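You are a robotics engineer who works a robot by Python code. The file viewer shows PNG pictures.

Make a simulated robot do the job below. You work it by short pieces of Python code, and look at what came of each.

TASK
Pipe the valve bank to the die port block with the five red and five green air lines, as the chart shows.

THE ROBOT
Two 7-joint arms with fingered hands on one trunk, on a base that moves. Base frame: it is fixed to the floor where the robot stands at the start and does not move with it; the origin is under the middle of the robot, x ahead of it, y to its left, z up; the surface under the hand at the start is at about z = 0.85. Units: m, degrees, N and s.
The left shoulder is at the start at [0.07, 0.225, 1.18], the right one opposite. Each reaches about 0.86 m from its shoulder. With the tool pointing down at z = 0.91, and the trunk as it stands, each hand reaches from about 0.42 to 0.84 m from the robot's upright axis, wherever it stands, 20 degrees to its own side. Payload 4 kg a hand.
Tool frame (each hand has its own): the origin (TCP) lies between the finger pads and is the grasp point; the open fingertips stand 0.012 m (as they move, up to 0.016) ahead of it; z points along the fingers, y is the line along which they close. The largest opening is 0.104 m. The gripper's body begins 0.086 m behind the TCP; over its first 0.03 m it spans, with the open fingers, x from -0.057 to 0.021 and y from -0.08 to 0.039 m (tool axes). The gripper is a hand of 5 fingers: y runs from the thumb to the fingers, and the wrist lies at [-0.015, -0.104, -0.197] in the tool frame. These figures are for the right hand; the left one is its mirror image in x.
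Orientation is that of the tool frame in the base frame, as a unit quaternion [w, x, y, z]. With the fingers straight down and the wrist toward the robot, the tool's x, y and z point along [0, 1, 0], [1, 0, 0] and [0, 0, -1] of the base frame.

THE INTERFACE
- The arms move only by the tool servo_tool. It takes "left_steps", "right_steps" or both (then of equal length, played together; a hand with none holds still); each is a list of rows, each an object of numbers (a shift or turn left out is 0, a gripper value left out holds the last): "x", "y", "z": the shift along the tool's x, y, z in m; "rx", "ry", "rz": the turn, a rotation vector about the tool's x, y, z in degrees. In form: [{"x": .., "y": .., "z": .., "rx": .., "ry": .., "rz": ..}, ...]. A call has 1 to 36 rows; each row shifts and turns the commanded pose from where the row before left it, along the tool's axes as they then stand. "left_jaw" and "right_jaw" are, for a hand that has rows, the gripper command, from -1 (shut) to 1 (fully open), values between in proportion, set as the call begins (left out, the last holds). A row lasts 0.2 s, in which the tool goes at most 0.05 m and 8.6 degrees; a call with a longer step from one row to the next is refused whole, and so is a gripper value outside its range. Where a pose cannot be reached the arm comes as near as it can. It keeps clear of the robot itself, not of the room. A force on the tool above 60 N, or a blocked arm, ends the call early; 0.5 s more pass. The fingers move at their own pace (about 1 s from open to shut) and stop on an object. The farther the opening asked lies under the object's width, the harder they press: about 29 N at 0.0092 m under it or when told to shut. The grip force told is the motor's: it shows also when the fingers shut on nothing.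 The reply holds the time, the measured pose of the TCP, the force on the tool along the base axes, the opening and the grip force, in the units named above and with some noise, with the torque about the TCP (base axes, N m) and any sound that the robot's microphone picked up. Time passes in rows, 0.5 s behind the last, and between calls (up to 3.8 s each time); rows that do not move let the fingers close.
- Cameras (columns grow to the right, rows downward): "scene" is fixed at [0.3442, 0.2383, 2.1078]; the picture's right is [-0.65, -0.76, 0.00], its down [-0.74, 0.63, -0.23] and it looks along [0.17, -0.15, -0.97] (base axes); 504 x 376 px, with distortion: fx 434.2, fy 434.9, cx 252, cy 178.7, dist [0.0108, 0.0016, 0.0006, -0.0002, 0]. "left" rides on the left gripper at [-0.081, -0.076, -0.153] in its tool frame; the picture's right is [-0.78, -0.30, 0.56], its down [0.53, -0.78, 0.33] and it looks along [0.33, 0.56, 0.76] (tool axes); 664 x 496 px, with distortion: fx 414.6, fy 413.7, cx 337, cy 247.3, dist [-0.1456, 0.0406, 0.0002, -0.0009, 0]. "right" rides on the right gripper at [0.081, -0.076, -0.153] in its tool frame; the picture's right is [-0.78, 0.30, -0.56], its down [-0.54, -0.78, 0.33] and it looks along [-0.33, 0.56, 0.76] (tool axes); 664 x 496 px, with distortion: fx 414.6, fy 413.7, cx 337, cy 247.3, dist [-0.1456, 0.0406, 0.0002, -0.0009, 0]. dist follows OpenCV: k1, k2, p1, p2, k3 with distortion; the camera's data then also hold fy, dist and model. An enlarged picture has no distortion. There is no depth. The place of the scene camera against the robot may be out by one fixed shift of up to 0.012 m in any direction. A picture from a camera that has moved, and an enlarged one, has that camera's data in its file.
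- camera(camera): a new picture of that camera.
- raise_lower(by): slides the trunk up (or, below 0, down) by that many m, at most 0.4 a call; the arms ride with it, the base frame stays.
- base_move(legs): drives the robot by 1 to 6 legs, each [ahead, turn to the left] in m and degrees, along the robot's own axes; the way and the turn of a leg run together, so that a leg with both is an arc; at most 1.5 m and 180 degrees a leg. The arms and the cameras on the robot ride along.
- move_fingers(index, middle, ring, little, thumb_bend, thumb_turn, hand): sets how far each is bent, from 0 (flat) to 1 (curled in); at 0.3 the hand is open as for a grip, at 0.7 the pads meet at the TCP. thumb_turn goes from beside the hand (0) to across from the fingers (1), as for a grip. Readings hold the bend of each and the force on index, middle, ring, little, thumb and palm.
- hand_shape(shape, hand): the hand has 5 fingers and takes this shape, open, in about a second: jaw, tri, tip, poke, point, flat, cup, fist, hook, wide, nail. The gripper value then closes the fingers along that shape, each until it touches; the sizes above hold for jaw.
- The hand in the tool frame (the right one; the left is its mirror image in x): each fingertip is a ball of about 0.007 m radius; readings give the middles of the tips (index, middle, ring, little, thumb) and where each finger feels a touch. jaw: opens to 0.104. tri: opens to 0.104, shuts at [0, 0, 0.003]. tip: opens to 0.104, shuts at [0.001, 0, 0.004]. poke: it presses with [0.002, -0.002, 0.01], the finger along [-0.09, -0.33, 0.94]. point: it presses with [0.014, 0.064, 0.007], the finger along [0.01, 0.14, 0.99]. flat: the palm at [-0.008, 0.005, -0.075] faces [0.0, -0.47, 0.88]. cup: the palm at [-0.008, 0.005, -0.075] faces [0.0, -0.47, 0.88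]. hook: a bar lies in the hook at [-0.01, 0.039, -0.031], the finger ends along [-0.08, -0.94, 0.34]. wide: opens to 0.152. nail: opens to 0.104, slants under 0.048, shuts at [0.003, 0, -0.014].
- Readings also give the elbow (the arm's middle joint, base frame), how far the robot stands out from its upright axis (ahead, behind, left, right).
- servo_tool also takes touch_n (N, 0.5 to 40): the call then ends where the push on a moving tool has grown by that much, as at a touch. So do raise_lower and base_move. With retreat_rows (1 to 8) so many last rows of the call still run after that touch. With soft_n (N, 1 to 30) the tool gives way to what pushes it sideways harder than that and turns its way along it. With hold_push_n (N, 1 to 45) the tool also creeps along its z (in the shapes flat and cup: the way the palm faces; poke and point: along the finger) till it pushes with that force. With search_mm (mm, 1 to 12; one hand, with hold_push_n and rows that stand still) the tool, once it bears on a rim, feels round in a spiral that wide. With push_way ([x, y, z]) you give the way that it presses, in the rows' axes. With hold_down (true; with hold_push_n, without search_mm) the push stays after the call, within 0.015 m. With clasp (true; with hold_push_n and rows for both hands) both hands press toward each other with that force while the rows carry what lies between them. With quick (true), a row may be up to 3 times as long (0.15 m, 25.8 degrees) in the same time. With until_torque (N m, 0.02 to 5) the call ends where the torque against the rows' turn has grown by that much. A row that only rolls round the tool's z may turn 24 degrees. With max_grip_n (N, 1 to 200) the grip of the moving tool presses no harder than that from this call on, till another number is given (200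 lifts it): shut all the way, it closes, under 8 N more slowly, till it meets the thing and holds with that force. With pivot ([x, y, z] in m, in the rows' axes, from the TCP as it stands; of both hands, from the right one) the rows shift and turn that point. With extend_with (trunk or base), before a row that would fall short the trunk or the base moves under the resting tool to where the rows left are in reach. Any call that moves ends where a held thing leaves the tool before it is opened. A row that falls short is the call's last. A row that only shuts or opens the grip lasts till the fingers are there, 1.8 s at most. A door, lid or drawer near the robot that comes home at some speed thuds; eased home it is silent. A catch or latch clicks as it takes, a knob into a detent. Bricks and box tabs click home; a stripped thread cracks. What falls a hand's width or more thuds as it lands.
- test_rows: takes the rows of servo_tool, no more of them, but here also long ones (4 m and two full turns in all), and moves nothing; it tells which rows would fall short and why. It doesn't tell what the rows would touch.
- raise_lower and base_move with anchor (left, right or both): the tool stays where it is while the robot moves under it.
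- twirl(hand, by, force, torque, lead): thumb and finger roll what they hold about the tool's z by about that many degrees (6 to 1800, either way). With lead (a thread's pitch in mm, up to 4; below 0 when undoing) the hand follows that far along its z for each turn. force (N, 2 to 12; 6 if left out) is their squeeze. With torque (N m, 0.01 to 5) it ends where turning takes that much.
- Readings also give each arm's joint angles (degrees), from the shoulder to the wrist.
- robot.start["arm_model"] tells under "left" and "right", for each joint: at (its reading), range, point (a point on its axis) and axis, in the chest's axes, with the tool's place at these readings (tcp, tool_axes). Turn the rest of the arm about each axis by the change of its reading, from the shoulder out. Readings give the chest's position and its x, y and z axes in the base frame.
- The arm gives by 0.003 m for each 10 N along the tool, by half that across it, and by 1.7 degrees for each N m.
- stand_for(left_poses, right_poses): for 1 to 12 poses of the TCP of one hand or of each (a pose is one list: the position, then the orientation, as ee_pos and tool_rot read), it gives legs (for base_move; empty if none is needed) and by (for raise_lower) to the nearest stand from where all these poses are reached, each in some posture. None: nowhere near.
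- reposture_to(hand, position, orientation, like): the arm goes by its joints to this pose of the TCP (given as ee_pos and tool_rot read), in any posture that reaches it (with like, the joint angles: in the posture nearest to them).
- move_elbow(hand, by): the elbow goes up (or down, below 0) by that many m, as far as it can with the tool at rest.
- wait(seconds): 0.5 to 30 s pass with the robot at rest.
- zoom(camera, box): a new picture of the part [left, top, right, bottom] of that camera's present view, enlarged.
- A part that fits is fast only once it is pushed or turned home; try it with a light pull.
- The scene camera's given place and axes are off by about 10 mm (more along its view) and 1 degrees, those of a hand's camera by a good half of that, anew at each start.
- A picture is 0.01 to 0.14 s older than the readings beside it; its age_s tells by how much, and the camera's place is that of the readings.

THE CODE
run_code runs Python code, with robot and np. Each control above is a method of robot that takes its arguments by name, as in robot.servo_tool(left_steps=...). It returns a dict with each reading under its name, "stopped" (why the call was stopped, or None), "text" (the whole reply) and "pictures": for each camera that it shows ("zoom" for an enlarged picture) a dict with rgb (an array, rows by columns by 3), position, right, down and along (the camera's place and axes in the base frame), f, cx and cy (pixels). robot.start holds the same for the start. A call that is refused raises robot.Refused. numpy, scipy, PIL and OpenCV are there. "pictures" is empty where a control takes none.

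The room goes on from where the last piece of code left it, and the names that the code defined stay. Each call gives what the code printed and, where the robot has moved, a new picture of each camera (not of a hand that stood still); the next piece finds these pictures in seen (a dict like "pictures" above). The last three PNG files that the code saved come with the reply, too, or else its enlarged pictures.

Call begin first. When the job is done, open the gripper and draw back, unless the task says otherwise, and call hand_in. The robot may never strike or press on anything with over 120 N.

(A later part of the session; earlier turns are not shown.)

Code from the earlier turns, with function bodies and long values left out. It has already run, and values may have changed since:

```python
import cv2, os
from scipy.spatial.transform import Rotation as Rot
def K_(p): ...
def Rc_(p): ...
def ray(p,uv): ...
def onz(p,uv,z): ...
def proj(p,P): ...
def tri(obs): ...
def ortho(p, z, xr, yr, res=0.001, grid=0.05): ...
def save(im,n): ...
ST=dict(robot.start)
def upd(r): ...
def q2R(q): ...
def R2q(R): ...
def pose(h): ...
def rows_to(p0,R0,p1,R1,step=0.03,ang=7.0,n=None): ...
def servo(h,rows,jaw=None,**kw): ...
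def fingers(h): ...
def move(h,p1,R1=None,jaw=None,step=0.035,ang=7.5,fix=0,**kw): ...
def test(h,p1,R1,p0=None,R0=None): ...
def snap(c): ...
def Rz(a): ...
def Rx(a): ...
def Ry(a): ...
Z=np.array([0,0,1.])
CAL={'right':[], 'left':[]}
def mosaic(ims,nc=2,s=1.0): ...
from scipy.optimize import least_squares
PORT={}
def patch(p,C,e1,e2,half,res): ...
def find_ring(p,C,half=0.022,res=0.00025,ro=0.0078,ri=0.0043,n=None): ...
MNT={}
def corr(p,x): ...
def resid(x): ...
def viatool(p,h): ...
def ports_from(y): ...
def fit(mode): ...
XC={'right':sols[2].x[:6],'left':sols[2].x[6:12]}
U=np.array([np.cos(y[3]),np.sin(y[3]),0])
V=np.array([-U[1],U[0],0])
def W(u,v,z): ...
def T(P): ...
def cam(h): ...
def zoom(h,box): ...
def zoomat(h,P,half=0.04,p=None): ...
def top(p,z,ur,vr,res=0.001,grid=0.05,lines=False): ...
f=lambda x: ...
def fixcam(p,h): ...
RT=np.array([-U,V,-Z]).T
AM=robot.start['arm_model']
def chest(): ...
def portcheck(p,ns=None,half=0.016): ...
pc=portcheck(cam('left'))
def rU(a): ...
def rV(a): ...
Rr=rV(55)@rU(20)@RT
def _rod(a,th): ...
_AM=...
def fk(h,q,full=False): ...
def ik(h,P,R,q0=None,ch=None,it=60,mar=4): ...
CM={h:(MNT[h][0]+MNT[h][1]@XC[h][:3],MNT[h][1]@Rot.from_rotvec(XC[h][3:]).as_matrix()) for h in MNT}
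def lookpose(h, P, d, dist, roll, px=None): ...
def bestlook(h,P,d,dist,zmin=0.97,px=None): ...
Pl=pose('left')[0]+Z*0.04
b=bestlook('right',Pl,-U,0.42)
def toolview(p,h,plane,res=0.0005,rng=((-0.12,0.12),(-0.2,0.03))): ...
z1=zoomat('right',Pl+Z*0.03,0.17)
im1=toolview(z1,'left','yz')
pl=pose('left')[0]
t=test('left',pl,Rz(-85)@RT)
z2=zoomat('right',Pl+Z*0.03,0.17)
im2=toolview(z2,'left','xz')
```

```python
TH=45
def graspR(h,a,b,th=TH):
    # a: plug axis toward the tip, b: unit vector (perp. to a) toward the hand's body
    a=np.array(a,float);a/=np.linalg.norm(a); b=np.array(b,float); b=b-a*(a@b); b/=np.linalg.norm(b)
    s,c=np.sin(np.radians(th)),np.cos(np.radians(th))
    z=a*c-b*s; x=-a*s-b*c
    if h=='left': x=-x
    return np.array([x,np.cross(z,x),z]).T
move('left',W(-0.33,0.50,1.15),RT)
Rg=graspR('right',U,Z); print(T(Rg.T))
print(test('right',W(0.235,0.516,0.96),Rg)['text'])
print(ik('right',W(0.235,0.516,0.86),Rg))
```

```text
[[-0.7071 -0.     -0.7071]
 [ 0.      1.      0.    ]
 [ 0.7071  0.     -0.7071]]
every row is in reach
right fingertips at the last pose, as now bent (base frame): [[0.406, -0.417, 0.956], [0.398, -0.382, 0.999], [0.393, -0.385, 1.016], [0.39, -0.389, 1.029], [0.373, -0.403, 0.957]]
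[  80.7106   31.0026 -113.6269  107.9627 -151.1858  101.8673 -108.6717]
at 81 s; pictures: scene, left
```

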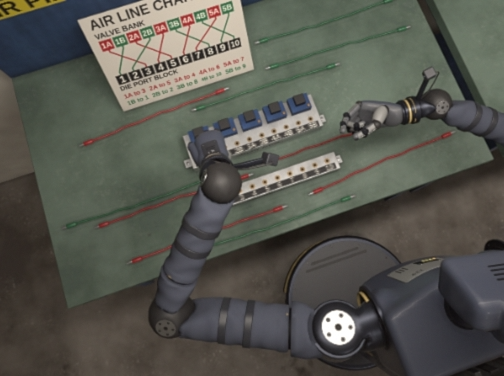

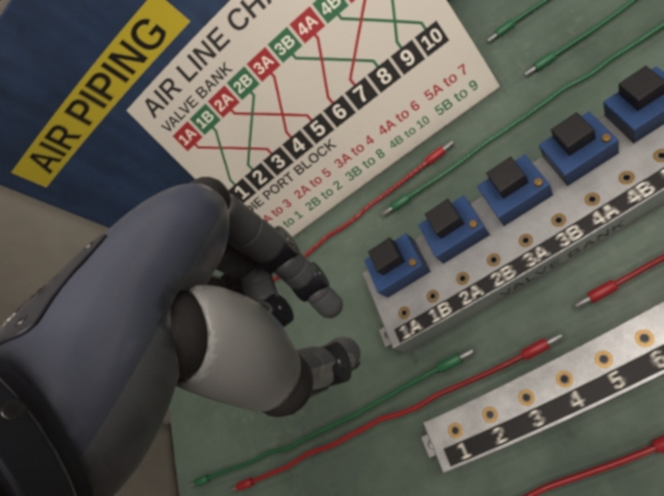

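```python
from scipy.spatial import ConvexHull
from scipy import ndimage
SL,SR,TL,TR=0.028,0.006,0.016,0.003
def colscore(rgb,col):
    f=cv2.GaussianBlur(rgb.astype(np.float32),(0,0),1.0)+3; s=f.sum(2)
    if col=='red': return ((f[...,0]-np.maximum(f[...,1],f[...,2]))/s)/0.16
    return ((f[...,1]-f[...,0])/s)/0.20
def colmask(rgb,col):
    m=(colscore(rgb,col)>1).astype(np.uint8)
    return cv2.morphologyEx(m,cv2.MORPH_OPEN,np.ones((3,3),np.uint8))
def perp(a):
    e=np.cross(a,[0,0,1.]) if abs(a[2])<0.8 else np.cross(a,[1.,0,0]); e/=np.linalg.norm(e); return e,np.cross(a,e)
_ph=np.linspace(0,2*np.pi,32,endpoint=False)
def cylpts(c,a,rings):
    e1,e2=perp(a); ring=np.cos(_ph)[:,None]*e1+np.sin(_ph)[:,None]*e2
    return np.concatenate([c+a*s+ring*r for s,r in rings])
SLV=[(-SL/2,SR-0.0012),(-SL/2+0.0012,SR),(SL/2-0.0012,SR),(SL/2,SR-0.0012)]
TIP=[(SL/2,TR),(SL/2+TL,TR)]; TUB=[(-SL/2,0.003),(-SL/2-0.012,0.003)]
def sdhull(uv,pts):
    E=ConvexHull(uv).equations; return (pts@E[:,:2].T+E[:,2]).max(1)
def edgepts(p,col):
    m=colmask(p['rgb'],col); cs,_=cv2.findContours(m,cv2.RETR_EXTERNAL,cv2.CHAIN_APPROX_NONE)
    cs=[c.reshape(-1,2) for c in cs if len(c)>20]
    if not cs: return np.zeros((0,2))
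    e=np.concatenate(cs).astype(float); H,Wd=m.shape
    return e[(e[:,0]>1)&(e[:,1]>1)&(e[:,0]<Wd-2)&(e[:,1]<H-2)]
def fitplug(views,col,c0,a0,flat=None,gates=(6,3,1.5,0.8),prior=None):
    # c: middle of the sleeve, a: axis toward the tip
    E=[edgepts(p,col) for p in views]; c=np.array(c0,float); a=np.array(a0,float)/np.linalg.norm(a0)
    def par(x,c,a):
        e1,e2=perp(a); cc=c+x[:3]*1e-3; aa=a+(e1*x[3]+e2*x[4])*0.05
        if flat is not None: cc[2]=flat; aa[2]=0
        return cc,aa/np.linalg.norm(aa)
    def sd(p,e,cc,aa):
        k=((cc-p['position'])@p['along'])/p['f']*1e3
        s=sdhull(proj(p,cylpts(cc,aa,SLV)),e)*k+0.5*k; t=sdhull(proj(p,cylpts(cc,aa,TUB)),e)*k+0.5*k
        return s,t
    for g in gates:
        sel=[]
        for p,e in zip(views,E):
            if len(e)==0: sel.append(e); continue
            s,t=sd(p,e,c,a); sel.append(e[(abs(s)<g)&((t>1.0)|(s<0.3))])
        def f(x):
            cc,aa=par(x,c,a); out=[sd(p,e,cc,aa)[0] for p,e in zip(views,sel) if len(e)]
            out.append(x*0.02)
            if prior is not None: out.append(prior(cc,aa))
            return np.concatenate(out)
        s=least_squares(f,np.zeros(5),loss='cauchy',f_scale=g/4,diff_step=None,x_scale=1.0)
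        c,a=par(s.x,c,a)
    return c,a,(float(np.sqrt(np.mean(s.fun**2))),[len(e) for e in sel],[round(len(e)*((c-p['position'])@p['along'])/p['f']*1e3) for p,e in zip(views,sel)])
def overlay(p,c,a,extra=(),gain=1.3):
    im=np.clip(p['rgb']*gain,0,255).astype(np.uint8).copy()
    if c is not None:
        for rg in (SLV,TIP):
            uv=proj(p,cylpts(c,a,rg)); hv=uv[ConvexHull(uv).vertices]
            cv2.polylines(im,[np.round(hv*16).astype(np.int32)],True,(255,255,0),1,cv2.LINE_AA,4)
    for P in extra:
        uv=proj(p,P)[0]
        if abs(uv).max()<5000: cv2.drawMarker(im,(int(round(uv[0])),int(round(uv[1]))),(0,255,255),cv2.MARKER_CROSS,12,1)
    return im
def findflat(p,col,c0,a0,z=0.856,half=0.035):
    res=0.0004; im,s=patch(p,np.array([c0[0],c0[1],z]),U,-V,half,res)
    m=colmask(im,col).astype(np.float32); best=None
    a0=np.degrees(np.arctan2(-(a0@V),a0@U))
    g=np.arange(-50,51)*res; A,B=np.meshgrid(g,g)
    for an in np.arange(a0-40,a0+41,4):
        l=A*np.cos(np.radians(an))+B*np.sin(np.radians(an)); w=-A*np.sin(np.radians(an))+B*np.cos(np.radians(an))
        Tm=np.where((abs(l)<0.014)&(abs(w)<0.006),1.0,np.where((abs(l)<0.018)&(abs(w)<0.009)&~((l<0)&(abs(w)<0.003)),-1.0,0)).astype(np.float32)
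        r=cv2.filter2D(m,-1,Tm,borderType=cv2.BORDER_CONSTANT)/(Tm>0).sum(); _,mx,_,(j,i)=cv2.minMaxLoc(r)
        if best is None or mx>best[0]: best=(mx,an,s[j],s[i])
    mx,an,du,dv=best
    return np.array([c0[0],c0[1],z])+U*du-V*dv,U*np.cos(np.radians(an))-V*np.sin(np.radians(an)),mx
Pg=W(0.232,0.516,0.856)
b=bestlook('right',Pg,-Z+0.1*V,0.30,zmin=0.95); print(T(b[1]),b[3]); print(test('right',b[1],b[2])['text'])
move('right',b[1],b[2]); 
z1=zoomat('right',Pg,0.05)
c,a,sc=findflat(z1,'red',Pg,U); print(T(c),T(a),sc)
c,a,info=fitplug([z1],'red',c,a,flat=0.856,gates=(2,1,0.6)); print(T(c),T(a),info)
save(overlay(z1,c,a),'a.png')
```

```text
[0.3042 0.4722 0.9809] [  78.3784   65.4797  -74.496   109.6941 -101.6288   88.0047 -125.2539]
every row is in reach
right fingertips at the last pose, as now bent (base frame): [[0.336, -0.464, 0.969], [0.333, -0.474, 1.023], [0.324, -0.488, 1.032], [0.319, -0.499, 1.038], [0.309, -0.446, 0.985]]
MOVE ERR right 0.0044 0.5 []
[0.2342 0.5146 0.856 ] [ 1. -0.  0.] 0.9825087456271864
[0.2339 0.5146 0.856 ] [ 0.9999 -0.0126  0.    ] (0.14734330291823913, [427], [68])
at 85 s; pictures: scene, right, a.png
```

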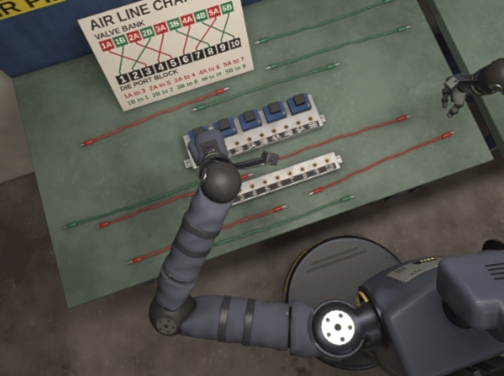

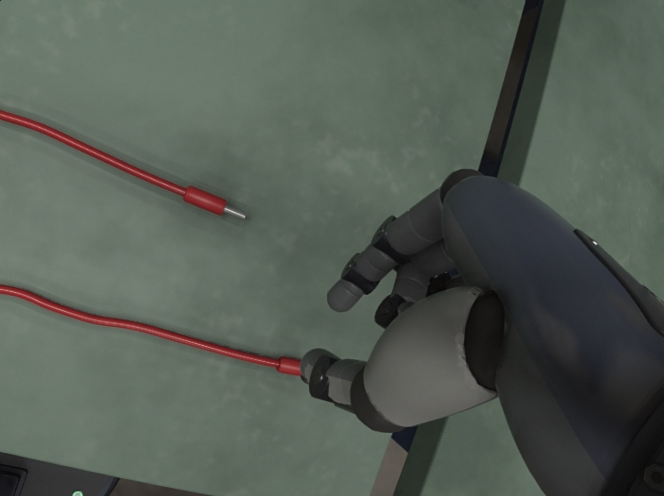

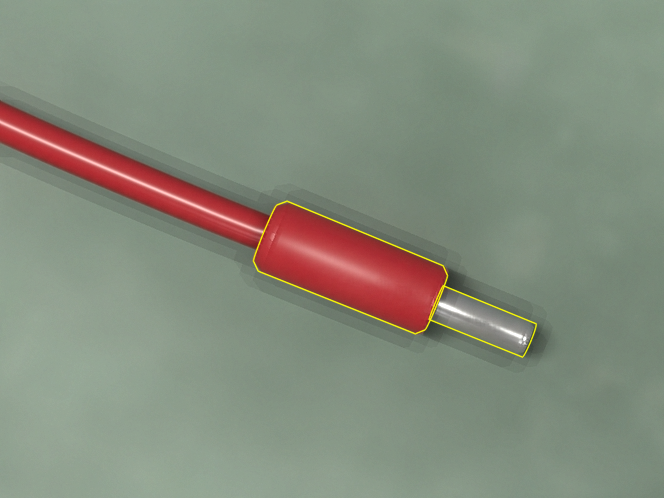

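```python
PIN=np.array([0,-0.0007,0.0037])
def tips(h):
    p,R=pose(h); return p+np.array(ST[h+'_fingertips'])@R.T
def pinch(h):
    f=np.array(ST[h+'_fingertips']); return (f[0]+f[4])/2
def refresh(): return upd(robot.wait(seconds=0.5))
def goto(h,Pp,R,**kw):   # pinch point to Pp
    return move(h,np.array(Pp)-R@PIN,R,**kw)
c0,a0=c,a
Rg=graspR('right',a,Z); Pp=c-a*0.003
goto('right',Pp+Z*0.12,Rg,jaw=-0.5)
goto('right',Pp+Z*0.03,Rg,fix=2,step=0.02)
print(T(tips('right')),ST['right_joint angles'],T(ST['right_elbow']))
z2=zoomat('right',Pp+Z*0.01,0.05)
c2,a2,info=fitplug([z2],'red',c,a,flat=0.856,gates=(3,1.5,0.6)); print(T(c2),T(a2),info)
c3,a3,info=fitplug([z1,z2],'red',c,a,gates=(3,1.5,0.6)); print(T(c3),T(a3),info)
save(overlay(z2,c3,a3,tips('right')[[0,4]]),'a.png')
```

```text
[[0.232  0.5356 0.8857]
 [0.2024 0.5126 0.9281]
 [0.207  0.5091 0.9458]
 [0.2114 0.5074 0.9586]
 [0.2312 0.4952 0.8868]] [95.0, 27.6, -122.0, 111.9, -138.5, 100.1, -102.6] [0.3648 0.3674 1.1918]
[0.2353 0.515  0.856 ] [1.    0.009 0.   ] (0.25008510077409096, [300], [49])
[0.2339 0.5145 0.8564] [ 0.9998 -0.008  -0.0206] (0.20051179280568418, [426, 289], [68, 46])
at 89 s; pictures: scene, right, a.png
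```

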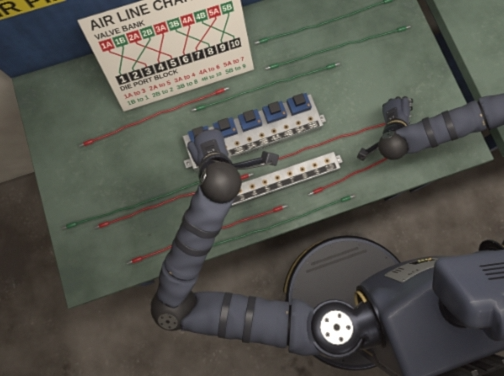

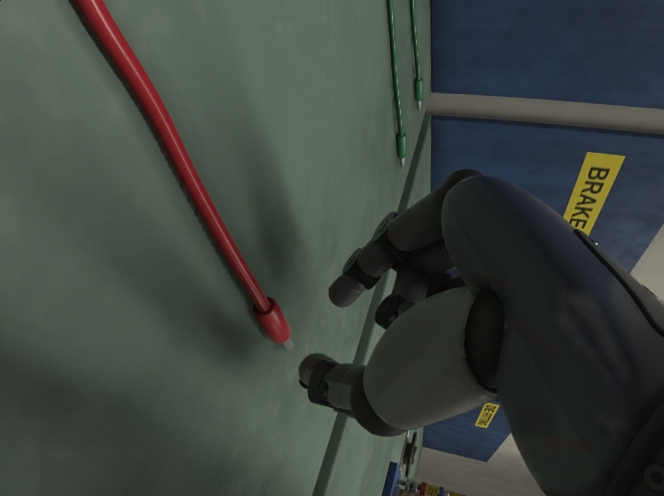

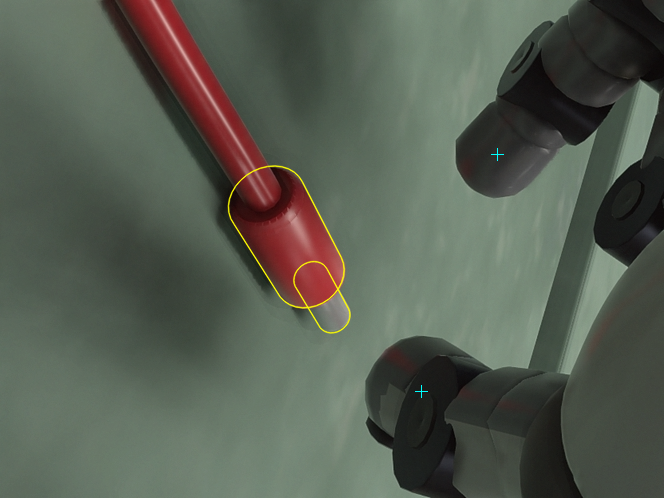

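```python
def rel(h,d,n=None,step=0.01,jaw=None,**kw):
    p,R=pose(h); d=np.array(d,float)
    return servo(h,rows_to(p,R,p+d,R,step=step,n=n),jaw=jaw,**kw)
goto('right',Pp+Z*0.008,Rg,fix=1,step=0.01)
r=rel('right',-Z*0.010,n=10,touch_n=2.0)
print(T(tips('right'))[[0,4]],ST['right_ft_force']); print(r['text'])
```

```text
STOPPED stopped in row 7 (right hand): the force on the tool changed by as much as was asked; the commanded pose now lies on the row's line, as far along as the tool got
[[0.2316 0.5348 0.858 ]
 [0.2315 0.4931 0.8596]] [-0.6, -0.3, 0.9]
time_s: 92.9
left_ee_pos: [0.5861, 0.1231, 1.1506]
left_tool_rot: [-0.003, 0.827, 0.562, 0.001]
left_ft_force: [0.0, -0.9, -0.3]
left_torque: [-0.05, -0.01, 0.0]
left_grip_width: 0.012
left_finger_force: 0.0
left_shape: tip
left_bend: [0.65, 0.93, 0.95, 0.96, 0.65, 1.0]
left_finger forces: [0.1, 0.0, 0.1, 0.1, 0.0, 0.0]
left_fingertips: [[-0.0006, 0.013, 0.004], [0.0088, -0.0035, -0.0466], [0.0257, -0.007, -0.0548], [0.0367, -0.0084, -0.0618], [0.0002, -0.0135, 0.0027]]
left_joint angles: [78.8, 65.9, -41.9, 113.1, 74.2, -99.5, 38.3]
left_elbow: [0.3948, 0.4012, 1.1655]
right_ee_pos: [0.3932, -0.4025, 0.8608]
right_tool_rot: [0.215, 0.768, 0.512, -0.317]
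right_ft_force: [-0.6, -0.3, 0.9]
right_torque: [-0.01, 0.06, 0.0]
right_grip_width: 0.0255
right_finger_force: 0.1
right_shape: tip
right_bend: [0.6, 0.93, 0.95, 0.96, 0.61, 1.0]
right_finger forces: [0.1, 0.0, 0.0, 0.0, 0.4, 0.1]
right_fingertips: [[0.0001, 0.0207, 0.004], [-0.0085, -0.0039, -0.0466], [-0.0243, -0.0073, -0.0559], [-0.0365, -0.0089, -0.0618], [-0.0015, -0.021, 0.003]]
right_touch: [-, -, -, -, [0.0026, -0.0247, 0.0116]]
right_joint angles: [92.1, 26.4, -123.7, 109.7, -140.7, 98.7, -100.8]
right_elbow: [0.2118, -0.4701, 1.1764]
right joints allow a turn about the tool's z of: [90.0, -60.0]
trunk travel left (down, up): [-0.67, 0.27]
robot x, y, heading: [-0.001, 0.0021, -22.1]
stands out: [0.563, 0.27, 0.599, 0.431]
chest position: [0.0001, -0.0011, 1.1756]
chest axes: [[0.9268, -0.3756, 0.0], [0.3756, 0.9268, -0.0002], [0.0001, 0.0001, 1.0]]
stopped in row 7 (right hand): the force on the tool changed by as much as was asked; the commanded pose now lies on the row's line, as far along as the tool got
at 93 s; pictures: scene, right
```

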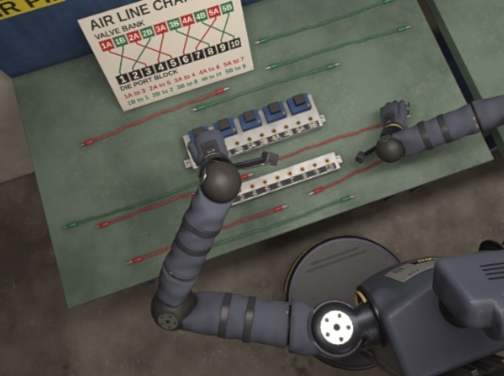

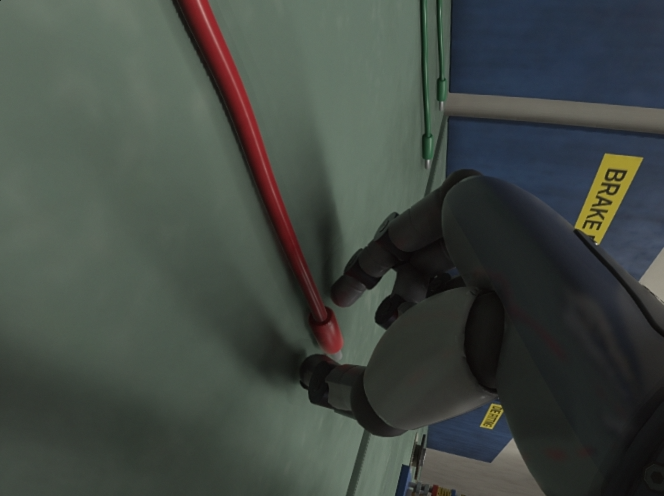

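```python
r=servo('right',[{}]*6,jaw=-1,max_grip_n=10); fingers('right'); print(ST.get('right_touch'),ST['right_ft_force'],T(tips('right'))[[0,4]])
za=zoomat('right',Pp,0.04)
r=rel('right',Z*0.03,step=0.005); fingers('right'); print(ST.get('right_touch'),ST['right_ft_force'])
zb=zoomat('right',Pp+Z*0.03,0.04)
save(mosaic([overlay(za,None,None,gain=1.5),overlay(zb,None,None,gain=1.5)],2,0.8),'a.png')
```

```text
right tip w 0.0085 F 4.6 bend [0.66, 0.97, 0.99, 1.0, 0.67, 1.0] ff [5.7, 0.0, 0.0, 0.0, 4.2, 0.0]
   tips [[0.0011, 0.0117, 0.0032], [-0.0087, -0.0028, -0.0537], [-0.0246, -0.0076, -0.0618], [-0.0362, -0.0078, -0.0672], [0.0, -0.0098, 0.0038]]
[[0.0013, 0.007, 0.0058], None, None, None, [0.0007, -0.0054, 0.004]] [-0.7, -0.5, 2.0] [[0.2304 0.5259 0.8581]
 [0.2313 0.5044 0.8584]]
right tip w 0.0086 F 4.6 bend [0.66, 0.99, 1.0, 1.0, 0.67, 1.0] ff [4.3, 0.0, 0.0, 0.0, 4.2, 0.1]
   tips [[0.0011, 0.0117, 0.0032], [-0.0091, -0.0024, -0.0553], [-0.0253, -0.0062, -0.0629], [-0.037, -0.0065, -0.0681], [0.0, -0.0098, 0.0038]]
[[0.0009, 0.0072, 0.0036], None, None, None, [0.0012, -0.0051, 0.005]] [0.5, 0.8, -0.3]
at 97 s; pictures: scene, right, a.png
```

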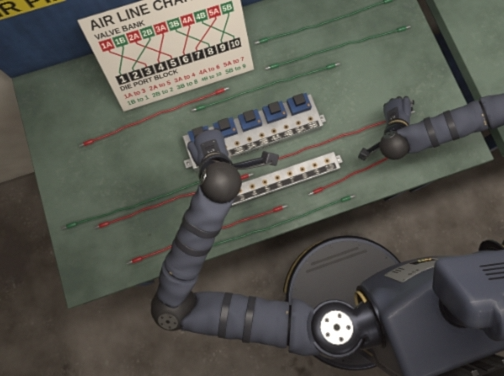

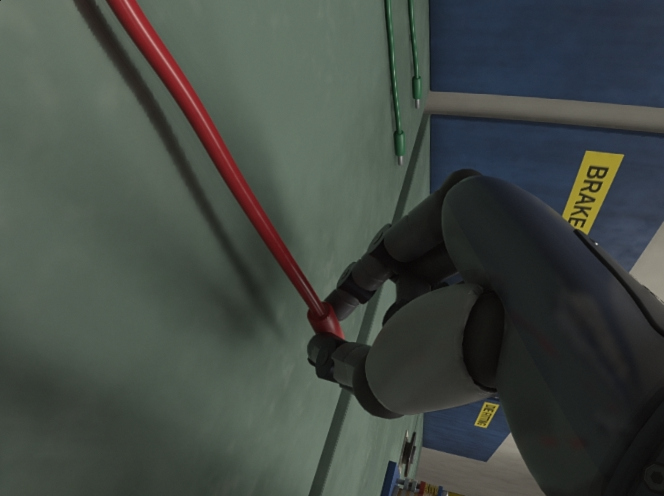

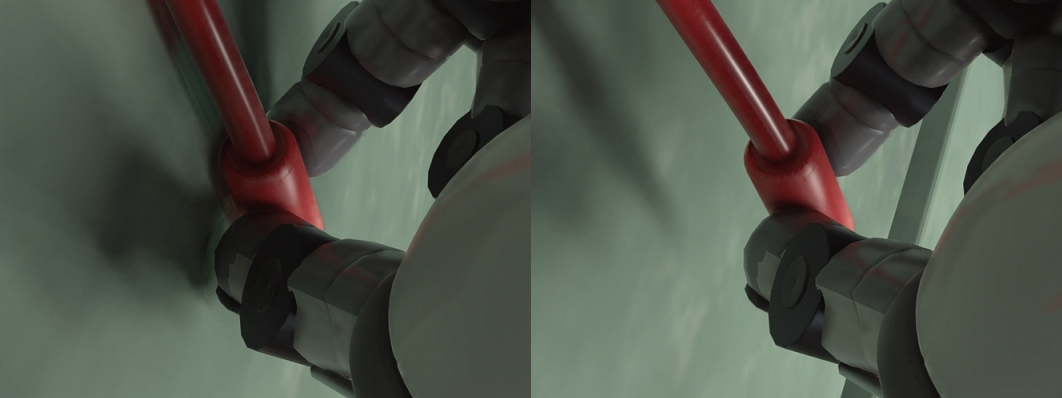

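```python
def inhand(p,c,a):
    ct=p['tR'].T@(c-p['tp']); at=p['tR'].T@a
    return ct,at
def pinprior(p,h,sig=0.001):
    m=p['tp']+p['tR']@pinch(h); y=p['tR'][:,1]
    def f(c,a):
        d=m-c; d=d-a*(d@a); return d/sig
    return f
def angs(at): return round(np.degrees(np.arctan2(abs(at[0]),at[2])),1),round(np.degrees(np.arcsin(at[1])),1)
for z in (za,zb):
    m=z['tp']+z['tR']@pinch('right')
    c,a,info=fitplug([z],'red',m+a0*0.003,a0,gates=(2,1,0.6),prior=pinprior(z,'right')); ct,at=inhand(z,c,a); print(ct,at,angs(at),info)
r=servo('right',[{}]*4,jaw=-1,max_grip_n=25); fingers('right'); print(ST.get('right_touch'))
r=rel('right',Z*0.12,step=0.01); fingers('right'); print(ST.get('right_touch'),ST['right_ft_force'])
zc=zoomat('right',pose('right')[0],0.04)
m=zc['tp']+zc['tR']@pinch('right')
c,a,info=fitplug([zc],'red',m+a*0.003,a,gates=(3,2,1,0.6),prior=pinprior(zc,'right')); ct,at=inhand(zc,c,a); print(ct,at,angs(at),info)
save(overlay(zc,c,a),'a.png')
```

```text
[ 0.0009 -0.0008  0.0034] [-0.7117 -0.0652  0.6994] (np.float64(45.5), np.float64(-3.7)) (0.2245161095807387, [283], [35])
[0.0004 0.001  0.0057] [-0.7231 -0.0076  0.6907] (np.float64(46.3), np.float64(-0.4)) (0.18277499979876335, [255], [32])
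right tip w 0.0078 F 10.9 bend [0.67, 1.0, 1.0, 1.0, 0.68, 1.0] ff [10.6, 0.0, 0.1, 0.0, 10.2, 0.0]
   tips [[0.0021, 0.0118, 0.0036], [-0.0095, -0.0029, -0.0576], [-0.0245, -0.0047, -0.064], [-0.0368, -0.0067, -0.0697], [0.0, -0.0098, 0.0038]]
[[0.0021, 0.007, 0.0042], None, None, None, [0.001, -0.0043, 0.004]]
right tip w 0.0077 F 11.3 bend [0.67, 1.0, 1.0, 1.0, 0.68, 1.0] ff [10.0, 0.1, 0.0, 0.1, 9.9, 0.0]
   tips [[0.0021, 0.0118, 0.0036], [-0.0095, -0.0029, -0.0576], [-0.0245, -0.0047, -0.064], [-0.0368, -0.0067, -0.0697], [0.0007, -0.0092, 0.0033]]
[[0.0018, 0.0057, 0.0045], None, None, None, [0.0028, -0.006, 0.0041]] [0.2, -0.2, -0.2]
[-0.      0.0026  0.009 ] [-0.7368  0.0437  0.6746] (np.float64(47.5), np.float64(2.5)) (0.2687914679776176, [250], [32])
at 100 s; pictures: scene, right, a.png
```

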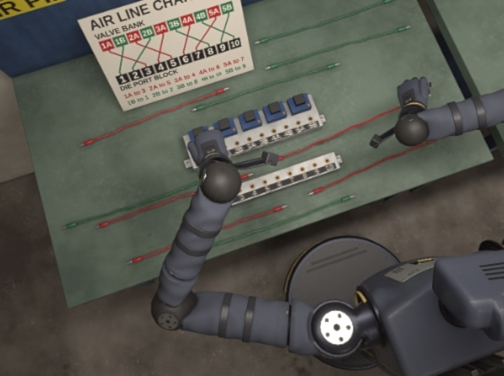

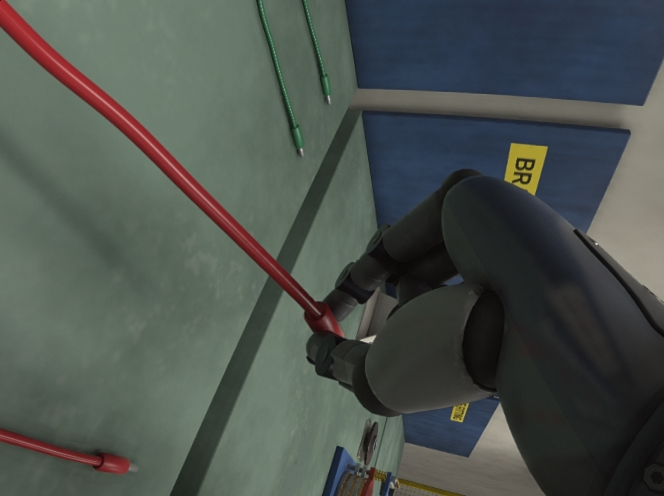

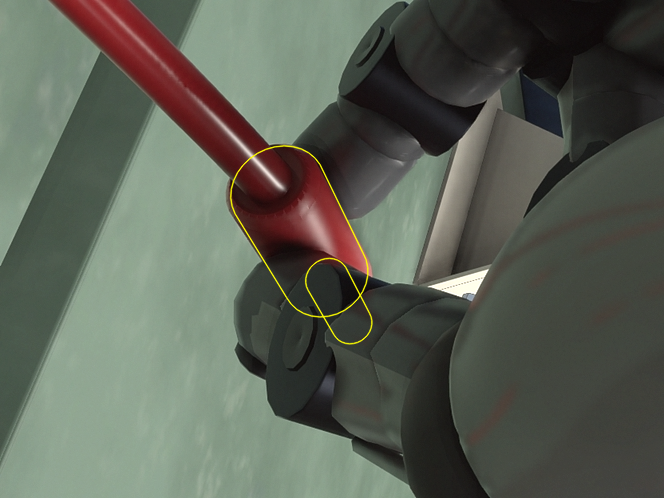

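```python
Ri=graspR('right',-Z,U)
Pq=W(0.16,0.52,1.02)
print(test('right',Pq,Ri)['text'])
goto('right',Pq,Ri,ang=5,step=0.02); fingers('right')
b=bestlook('left',Pq-U*0.05,U*0.75+V*0.6-Z*0.25,0.40,zmin=1.0); print(b and (T(b[1]),b[3]))
b2=bestlook('left',Pq-U*0.05,U*0.9+V*0.3-Z*0.35,0.45,zmin=1.0); print(b2 and (T(b2[1]),b2[3]))
```

```text
every row is in reach
right fingertips at the last pose, as now bent (base frame): [[0.437, -0.342, 1.018], [0.405, -0.385, 1.054], [0.397, -0.399, 1.048], [0.391, -0.41, 1.043], [0.417, -0.335, 1.018]]
STOPPED stopped in row 18 (right hand): the held thing left the tool; the commanded pose is now the measured one
right tip w 0.0 F 4.6 bend [0.68, 0.93, 0.95, 0.96, 0.7, 1.0] ff [0.2, 0.0, 0.0, 0.1, 0.0, 0.0]
   tips [[0.0003, 0.0072, 0.0045], [-0.0092, -0.0035, -0.0479], [-0.0249, -0.0075, -0.0551], [-0.0356, -0.0082, -0.0622], [0.0003, -0.0057, 0.0045]]
None
(array([-0.1686,  0.4833,  1.0535]), array([ 35.7093,  65.8917, -31.8687, 110.1939, 127.195 , -44.9833, -15.0467]))
at 105 s; pictures: scene, right
```

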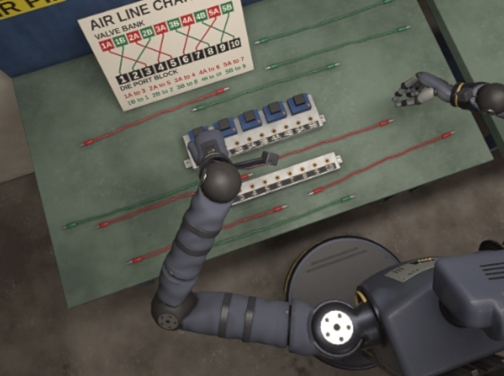

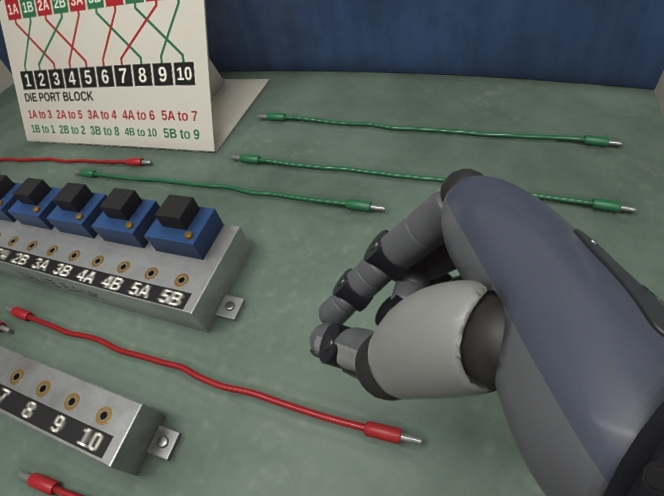

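```python
def look(h,P,d,dist,zmin=0.96,px=None,**kw):
    b=bestlook(h,np.array(P),d,dist,zmin=zmin,px=px)
    if b is None: print('no look pose'); return None
    t=test(h,b[1],b[2])
    if 'every row is in reach' not in t['text']: print(t['text']); return None
    return move(h,b[1],b[2],**kw)
def locate(h,col,c0,a0,half=0.035,z=0.856):
    zz=zoomat(h,c0,0.06)
    c,a,sc=findflat(zz,col,c0,a0,half=half,z=z)
    c,a,info=fitplug([zz],col,c,a,flat=z,gates=(2,1,0.6)); print('plug',T(c),T(a),round(sc,2),info)
    return c,a,zz
p=cam('right'); Pg=onz(p,(385,432),0.856); print(T(Pg))
servo('right',[{}]*2,jaw=-0.5)
look('right',Pg,-Z+0.1*V,0.30)
c0,a0,z1=locate('right','red',Pg,U)
def descend(h,Pp,Rg,zfloor=0.8555,touch=2.0):
    goto(h,Pp+Z*0.035,Rg); goto(h,Pp+Z*0.009,Rg,fix=2,step=0.012)
    z=tips(h)[[0,4],2].mean()
    r=rel(h,-Z*(z-zfloor),n=8,touch_n=touch)
    print('down',T(tips(h))[[0,4]].round(4).tolist(),ST[h+'_ft_force'],ST.get(h+'_touch'))
def hold_state(h,col,a,views=None,g=(2,1,0.6)):
    z=zoomat(h,pose(h)[0],0.035); m=z['tp']+z['tR']@pinch(h)
    c,a,info=fitplug([z]+(views or []),col,m+a*0.003,a,gates=g,prior=lambda c,a: np.r_[((m-c)@z['tR'][:,1])/0.0003,((m-c)@a+0.003)/0.001])
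    ct,at=inhand(z,c,a); n=np.cross([0,1,0],at); n*=np.sign(n[2])
    print('t',ST['time_s'],'w',ST[h+'_grip_width'],'F',ST[h+'_finger_force'],'off',round((ct-pinch(h))@n*1e3,2),'along',round((ct-pinch(h))@at*1e3,1),'ang',[float(x) for x in angs(at)],'rms',round(info[0],2),'tips',np.array(ST[h+'_fingertips'])[[0,4]].tolist())
    return c,a,z
Rg=graspR('right',a0,Z); Pp=c0-a0*0.003
goto('right',Pp+Z*0.12,Rg,jaw=-0.55)
descend('right',Pp,Rg)
servo('right',[{}]*6,jaw=-1,max_grip_n=10)
c,a,z=hold_state('right','red',a0)
rel('right',Z*0.008,step=0.004); ims=[]
for i in range(5):
    c,a,z=hold_state('right','red',a); ims.append(overlay(z,c,a)); upd(robot.wait(seconds=4))
save(mosaic([ims[0],ims[-1]],2,0.7),'a.png')
```

```text
[0.178  0.5195 0.856 ]
plug [0.1768 0.5176 0.856 ] [0.9999 0.0169 0.    ] 0.95 (0.175898248213444, [357], [69])
STOPPED stopped in row 7 (right hand): the force on the tool changed by as much as was asked; the commanded pose now lies on the row's line, as far along as the tool got
down [[0.1739, 0.5373, 0.8589], [0.1733, 0.4992, 0.8591]] [0.1, 0.5, 0.5] [[0.0018, 0.0057, 0.0045], None, None, None, [0.0028, -0.006, 0.0041]]
t 117.0 w 0.0103 F 4.9 off -1.69 along -4.7 ang [44.6, -1.0] rms 0.82 tips [[0.0011, 0.0099, 0.0041], [0.0006, -0.0119, 0.0029]]
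t 118.0 w 0.0103 F 5.0 off 0.95 along 3.1 ang [46.8, -2.6] rms 0.17 tips [[0.0011, 0.0099, 0.0041], [0.0006, -0.0119, 0.0029]]
t 122.0 w 0.011 F 4.5 off 1.01 along 4.0 ang [51.0, -8.2] rms 0.18 tips [[0.0011, 0.0099, 0.0041], [0.0006, -0.0119, 0.0029]]
t 126.0 w 0.0097 F 5.2 off 1.54 along 4.2 ang [49.4, -6.8] rms 0.2 tips [[0.0014, 0.0111, 0.0036], [0.001, -0.0119, 0.0031]]
t 130.0 w 0.0106 F 4.5 off 1.78 along 4.6 ang [45.4, -0.7] rms 0.22 tips [[0.0014, 0.0111, 0.0036], [0.0015, -0.0109, 0.0022]]
t 134.0 w 0.0089 F 4.4 off 2.12 along 3.9 ang [44.8, 1.8] rms 0.22 tips [[0.0014, 0.0111, 0.0036], [0.0002, -0.011, 0.0026]]
at 138 s; pictures: scene, right, a.png
```

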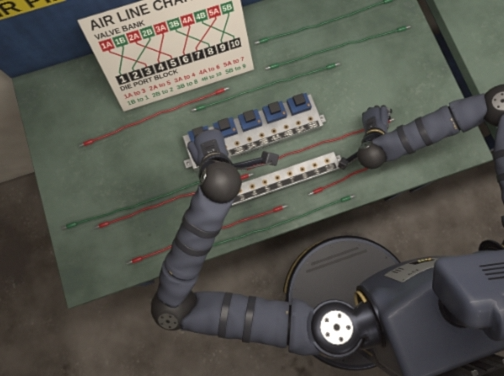

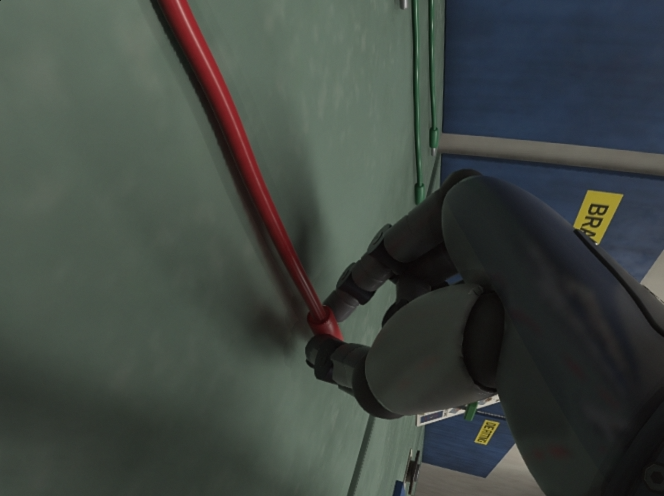

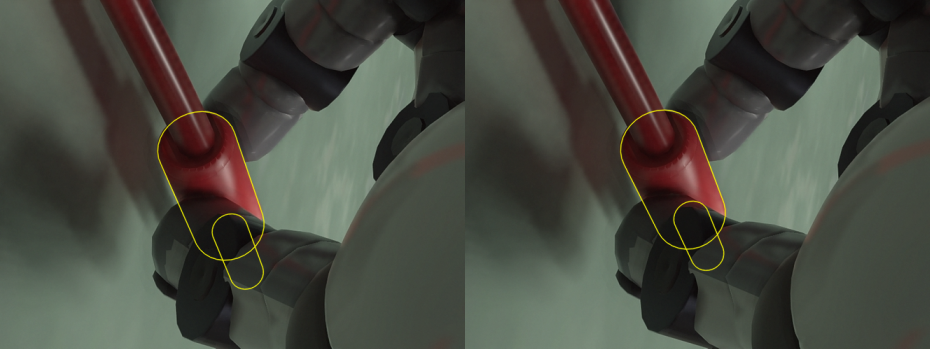

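```python
rel('right',-Z*0.007,step=0.004); servo('right',[{}]*4,jaw=-0.55); rel('right',Z*0.10,step=0.02)
pa=fixcam(CAL['right'][7],'right'); pb=fixcam(CAL['right'][8],'right'); pc_=fixcam(CAL['right'][10],'right')
def up2(p,box,s=3):
    im=p['rgb'][box[1]:box[3],box[0]:box[2]]; return cv2.resize(im,None,fx=s,fy=s,interpolation=cv2.INTER_CUBIC)
print({n:T(PORT[n]).round(4).tolist() for n in ('1A','5B','1','10')})
BOX={'table':((-0.86,0.44),(0.308,1.03),(0.80,0.85)),'die':((-0.409,-0.003),(0.427,0.478),(0.85,0.89)),'bank':((-0.409,-0.003),(0.564,0.672),(0.85,0.89))}
for i in range(5):
    uc=T(PORT['1A'])[0]+0.019+0.076*i
    BOX['blue%d'%i]=((uc-0.03,uc+0.03),(0.620,0.668),(0.89,0.916)); BOX['coil%d'%i]=((uc-0.014,uc+0.014),(0.638,0.666),(0.916,0.938))
def drawboxes(p,im=None,s=1,skip=('table',)):
    im=cv2.resize(p['rgb'],None,fx=s,fy=s,interpolation=cv2.INTER_CUBIC) if im is None else im
    for k,(a,b,c) in BOX.items():
        if k in skip: continue
        C=np.array([W(x,y,z) for x in a for y in b for z in c])
        for i in range(8):
            for j in (1,2,4):
                if not i&j:
                    L=C[i]+np.linspace(0,1,10)[:,None]*(C[i|j]-C[i]); uv=(proj(p,L)+0.5)*s-0.5
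                    if abs(uv).max()<2000*s: cv2.polylines(im,[np.round(uv*16).astype(np.int32)],False,(255,255,0),1,cv2.LINE_AA,4)
    return im
save(drawboxes(pa,s=2)[:800,:900],'a.png'); save(drawboxes(pc_,s=2)[300:992,:700],'b.png')
```

```text
{'1A': [-0.3795, 0.5946, 0.89], '5B': [-0.0374, 0.5946, 0.89], '1': [-0.3794, 0.4598, 0.89], '10': [-0.0374, 0.4598, 0.89]}
at 142 s; pictures: scene, right, a.png, b.png
```

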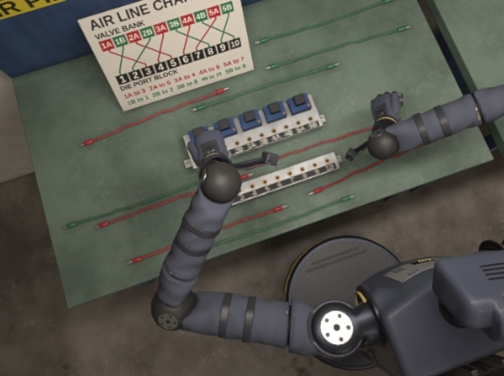

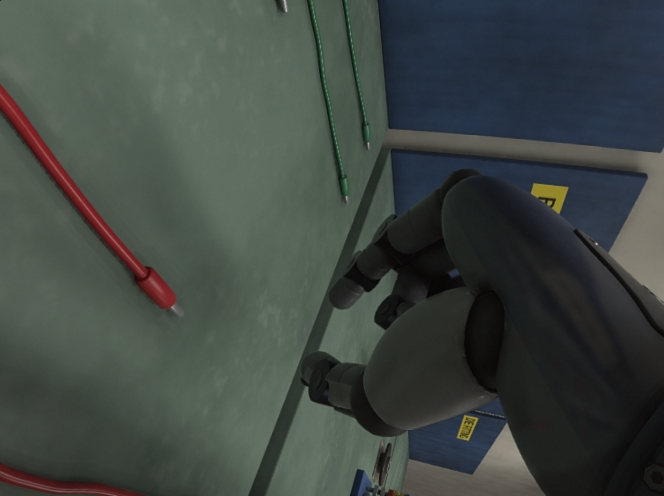

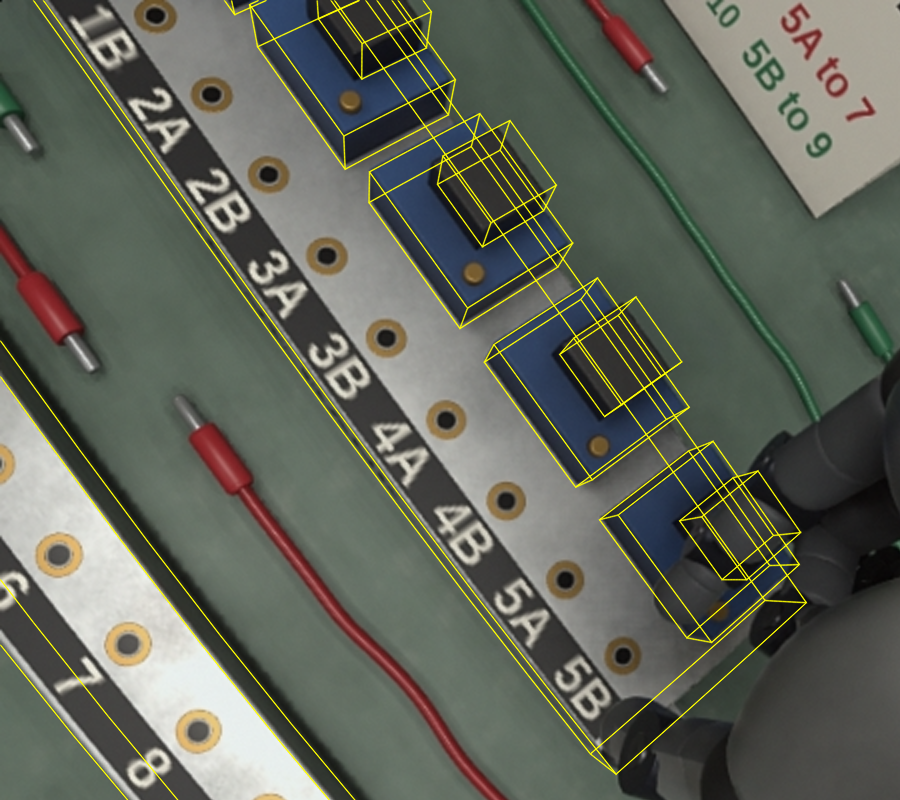

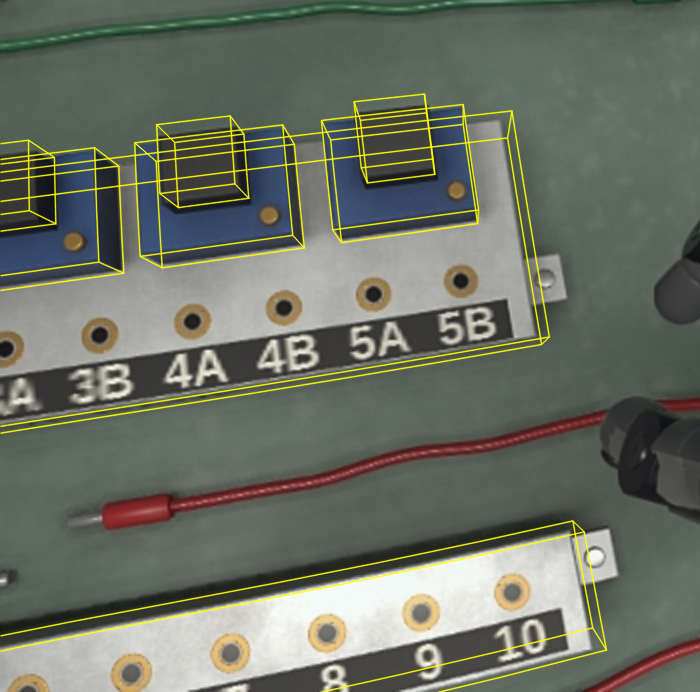

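```python
BOX['die']=((-0.409,-0.008),(0.427,0.478),(0.85,0.89)); BOX['bank']=((-0.409,-0.008),(0.564,0.672),(0.85,0.89))
BOX['table']=((-0.86,1.5),(0.308,1.05),(0.78,0.85)); BOX['back']=((-0.9,1.5),(1.02,1.1),(0.85,1.6))
for i in range(6): BOX['chart%d'%i]=((-0.565,-0.128),(0.812+0.016*i,1.0),(0.85,0.85+0.055*(i+1)))
def chain(pts,n=3):
    pts=np.array(pts); out=[pts[0]]
    for a,b in zip(pts[:-1],pts[1:]):
        for t in np.linspace(0,1,n+1)[1:]: out.append(a+(b-a)*t)
    return out
def handsph(op=0.0):
    S=[];N=[]
    def add(nm,l): S.extend(l); N.extend([nm]*len(l))
    add('itip',[np.array([0,0.012+op,0.004,0.007])]); add('ttip',[np.array([0,-0.013-op,0.003,0.0085])])
    add('index',chain([(0,0.023+op*0.7,-0.008,0.0095),(0.005,0.03+op*0.4,-0.033,0.011),(0.01,0.031,-0.082,0.011)]))
    add('thumb',chain([(0.002,-0.025-op*0.8,-0.015,0.0095),(0.008,-0.032-op*0.5,-0.047,0.012),(0.01,-0.029,-0.075,0.016),(0.008,-0.029,-0.095,0.015)]))
    add('middle',chain([(-0.013,0.031,-0.082,0.011),(-0.014,0.03,-0.034,0.011),(-0.011,0.005,-0.032,0.0095)]))
    add('ring',chain([(-0.034,0.031,-0.082,0.011),(-0.033,0.03,-0.04,0.011),(-0.028,0.003,-0.04,0.0095)]))
    add('little',chain([(-0.049,0.03,-0.083,0.011),(-0.048,0.03,-0.051,0.011),(-0.042,0.003,-0.05,0.009)]))
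    for x in (0.003,-0.02,-0.042): add('palm',chain([(x,0.02,-0.09,0.018),(x*0.7-0.005,-0.05,-0.118,0.02)]))
    add('wrist',chain([(-0.015,-0.062,-0.14,0.036),(-0.015,-0.104,-0.197,0.042)]))
    add('cam',[np.array([0.086,-0.083,-0.163,0.024])]); add('cam',chain([(0.015,-0.07,-0.15,0.012),(0.07,-0.08,-0.16,0.012)]))
    return np.array(S),N
def sphw(h,p,R,op=0.006,q=None,ch=None):
    S,N=handsph(op); S=S.copy()
    if h=='left': S[:,0]*=-1
    Cw=p+S[:,:3]@R.T; r=S[:,3]
    if q is not None:
        c,Rc=ch or chest(); pts=c+fk(h,q,True)[2]@Rc.T
        A=np.array(chain([np.r_[pts[5],0.042],np.r_[pts[3],0.055]],7)+chain([np.r_[pts[3],0.055],np.r_[pts[1],0.06]],5))
        Cw=np.r_[Cw,A[:,:3]]; r=np.r_[r,A[:,3]]; N=N+['arm']*len(A)
    return Cw,r,N
def clear(h,p,R,op=0.006,q=None,skiptips=False,extra=None,ch=None):
    Cw,r,N=sphw(h,p,R,op,q,ch); C=T(Cw); best=(9,None,None); tipm=np.array([n in('itip','ttip') for n in N])
    for k,b in BOX.items():
        b=np.array(b); d=np.maximum(b[:,0]-C,C-b[:,1]); d=np.linalg.norm(np.maximum(d,0),axis=1)+np.minimum(d.max(1),0)-r
        if skiptips and k=='table': d[tipm]=9; d[[i for i,n in enumerate(N) if n in('index','thumb')]]+=0.006
        i=d.argmin()
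        if d[i]<best[0]: best=(round(float(d[i]),4),N[i],k)
    if extra is not None:
        d=np.linalg.norm(Cw[:,None]-extra[None,:,:3],axis=2)-r[:,None]-extra[None,:,3]; i,j=np.unravel_index(d.argmin(),d.shape)
        if d[i,j]<best[0]: best=(round(float(d[i,j]),4),N[i],'extra')
    return best
def other(h):
    o='left' if h=='right' else 'right'; Cw,r,N=sphw(o,*pose(o),q=ST[o+'_joint angles']); return np.c_[Cw,r]
def pathclear(h,p1,R1,p0=None,R0=None,n=12,**kw):
    if p0 is None: p0,R0=pose(h)
    rv=Rot.from_matrix(R0.T@R1).as_rotvec(); ex=other(h)
    return min((clear(h,p0+(p1-p0)*t,R0@Rot.from_rotvec(rv*t).as_matrix(),extra=ex,**kw)+(round(float(t),2),) for t in np.linspace(0,1,n+1)[1:]),key=lambda x:x[0])
print(clear('right',Pp-Rg@PIN+Z*0.003,Rg,skiptips=True))
look('right',Pg,-Z+0.1*V,0.30)
c0,a0,z1=locate('right','red',Pg,U)
for d,dist in ((U*0.8+V*0.45-Z*0.45,0.42),(U*0.6+V*0.6-Z*0.5,0.40),(U*0.5+V*0.75-Z*0.45,0.35)):
    b=bestlook('left',W(0.12,0.52,0.93),d,dist,zmin=0.98); print(b and (T(b[1]),b[3],pathclear('left',b[1],b[2])))
```

```text
(0.0025, 'cam', 'die')
plug [0.176  0.5185 0.856 ] [0.9994 0.0338 0.    ] 0.95 (0.16401530941541465, [377], [72])
(array([-0.1192,  0.4493,  0.9801]), array([ 34.0866,  70.3042, -47.3818, 126.456 ,  89.5292, -22.6969,  16.2598]), (0.0722, 'ttip', 'die', 1.0))
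None
None
at 144 s; pictures: scene, right, 208_zoom.png
```

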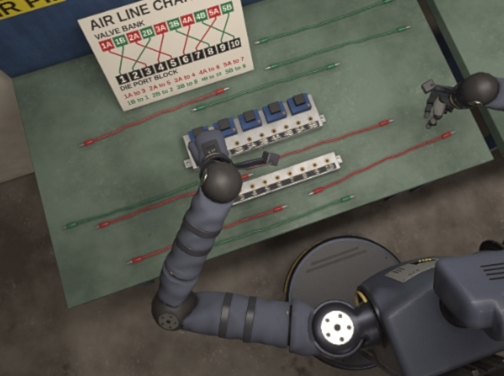

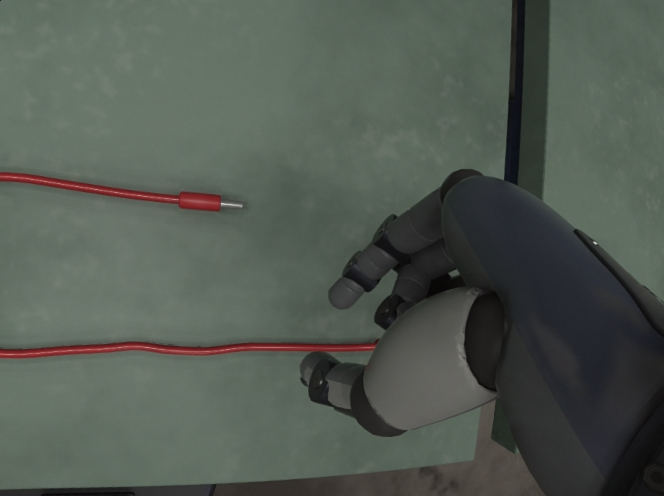

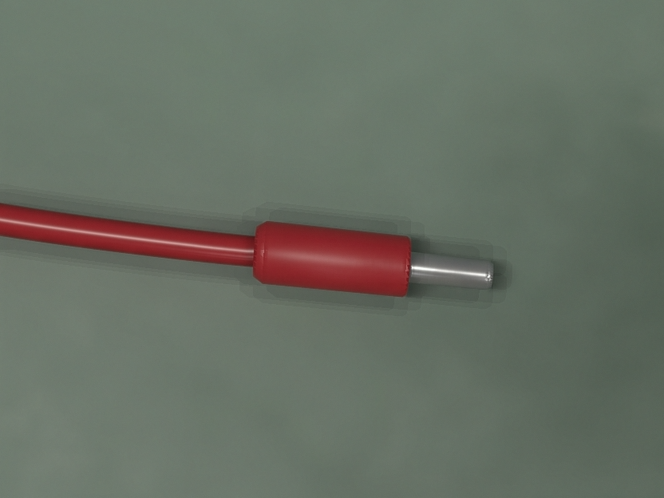

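```python
look('left',W(0.14,0.52,0.93),U*0.8+V*0.45-Z*0.4,0.42,zmin=0.98)
Rg=graspR('right',a0,Z); Pp=c0-a0*0.003
print(pathclear('right',Pp+Z*0.08,Rg))
goto('right',Pp+Z*0.08,Rg,jaw=-0.55)
descend('right',Pp,Rg,touch=3.0)
servo('right',[{}]*5,jaw=-1,max_grip_n=8)
goto('right',Pp+Z*0.04+U*0.01,Rg,step=0.01)
c,a,z=hold_state('right','red',a0)
ims=[]
for k,an in enumerate((30,60,90)):
    R1=rV(an)@Rg
    goto('right',Pp+Z*0.06+U*0.01,R1,ang=6)
    c,a,z=hold_state('right','red',rV(30)@a)
    zl=zoomat('left',c-U*0.05,0.16); ims.append(overlay(zl,None,None))
zl2=zoomat('left',c,0.04)
c2,a2,info=fitplug([z,zl2],'red',c,a,gates=(4,2,1,0.6)); print(T(c2),T(a2),info,inhand(z,c2,a2))
save(mosaic(ims+[overlay(zl2,c2,a2)],2,0.75),'a.png')
```

```text
(0.071, 'cam', 'extra', 1.0)
STOPPED stopped in row 8 (right hand): the force on the tool changed by as much as was asked; the commanded pose now lies on the row's line, as far along as the tool got
down [[0.1718, 0.5417, 0.8574], [0.1729, 0.5024, 0.8584]] [-0.1, -0.6, 1.3] [[0.0032, 0.0209, 0.0125], None, None, None, [0.0032, -0.0225, 0.0119]]
t 156.8 w 0.0056 F 3.5 off 2.39 along 7.4 ang [55.1, -12.1] rms 0.3 tips [[0.0016, 0.0092, 0.0044], [-0.0006, -0.0127, 0.0035]]
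t 158.4 w 0.0056 F 3.2 off 3.09 along 8.0 ang [55.1, -2.4] rms 0.45 tips [[0.0016, 0.0092, 0.0044], [-0.0006, -0.0127, 0.0035]]
STOPPED stopped in row 5 (right hand): the held thing left the tool; the commanded pose is now the measured one
t 159.9 w 0.0 F 2.8 off 0.0 along 3.0 ang [41.3, -2.5] rms 0.0 tips [[0.0021, 0.0036, 0.0043], [0.0003, -0.0075, 0.0037]]
t 162.0 w 0.0 F 8.1 off 0.0 along 3.0 ang [55.3, -3.0] rms 0.0 tips [[0.0025, 0.0026, 0.0034], [-0.001, -0.0063, 0.0024]]
[0.1847 0.5159 0.9135] [ 0.175  -0.013  -0.9845] (0.0, [0, 0], [0, 0]) (array([-0.0017, -0.0019,  0.0046]), array([-0.8205, -0.0522,  0.5692]))
at 162 s; pictures: scene, right, left, a.png
```

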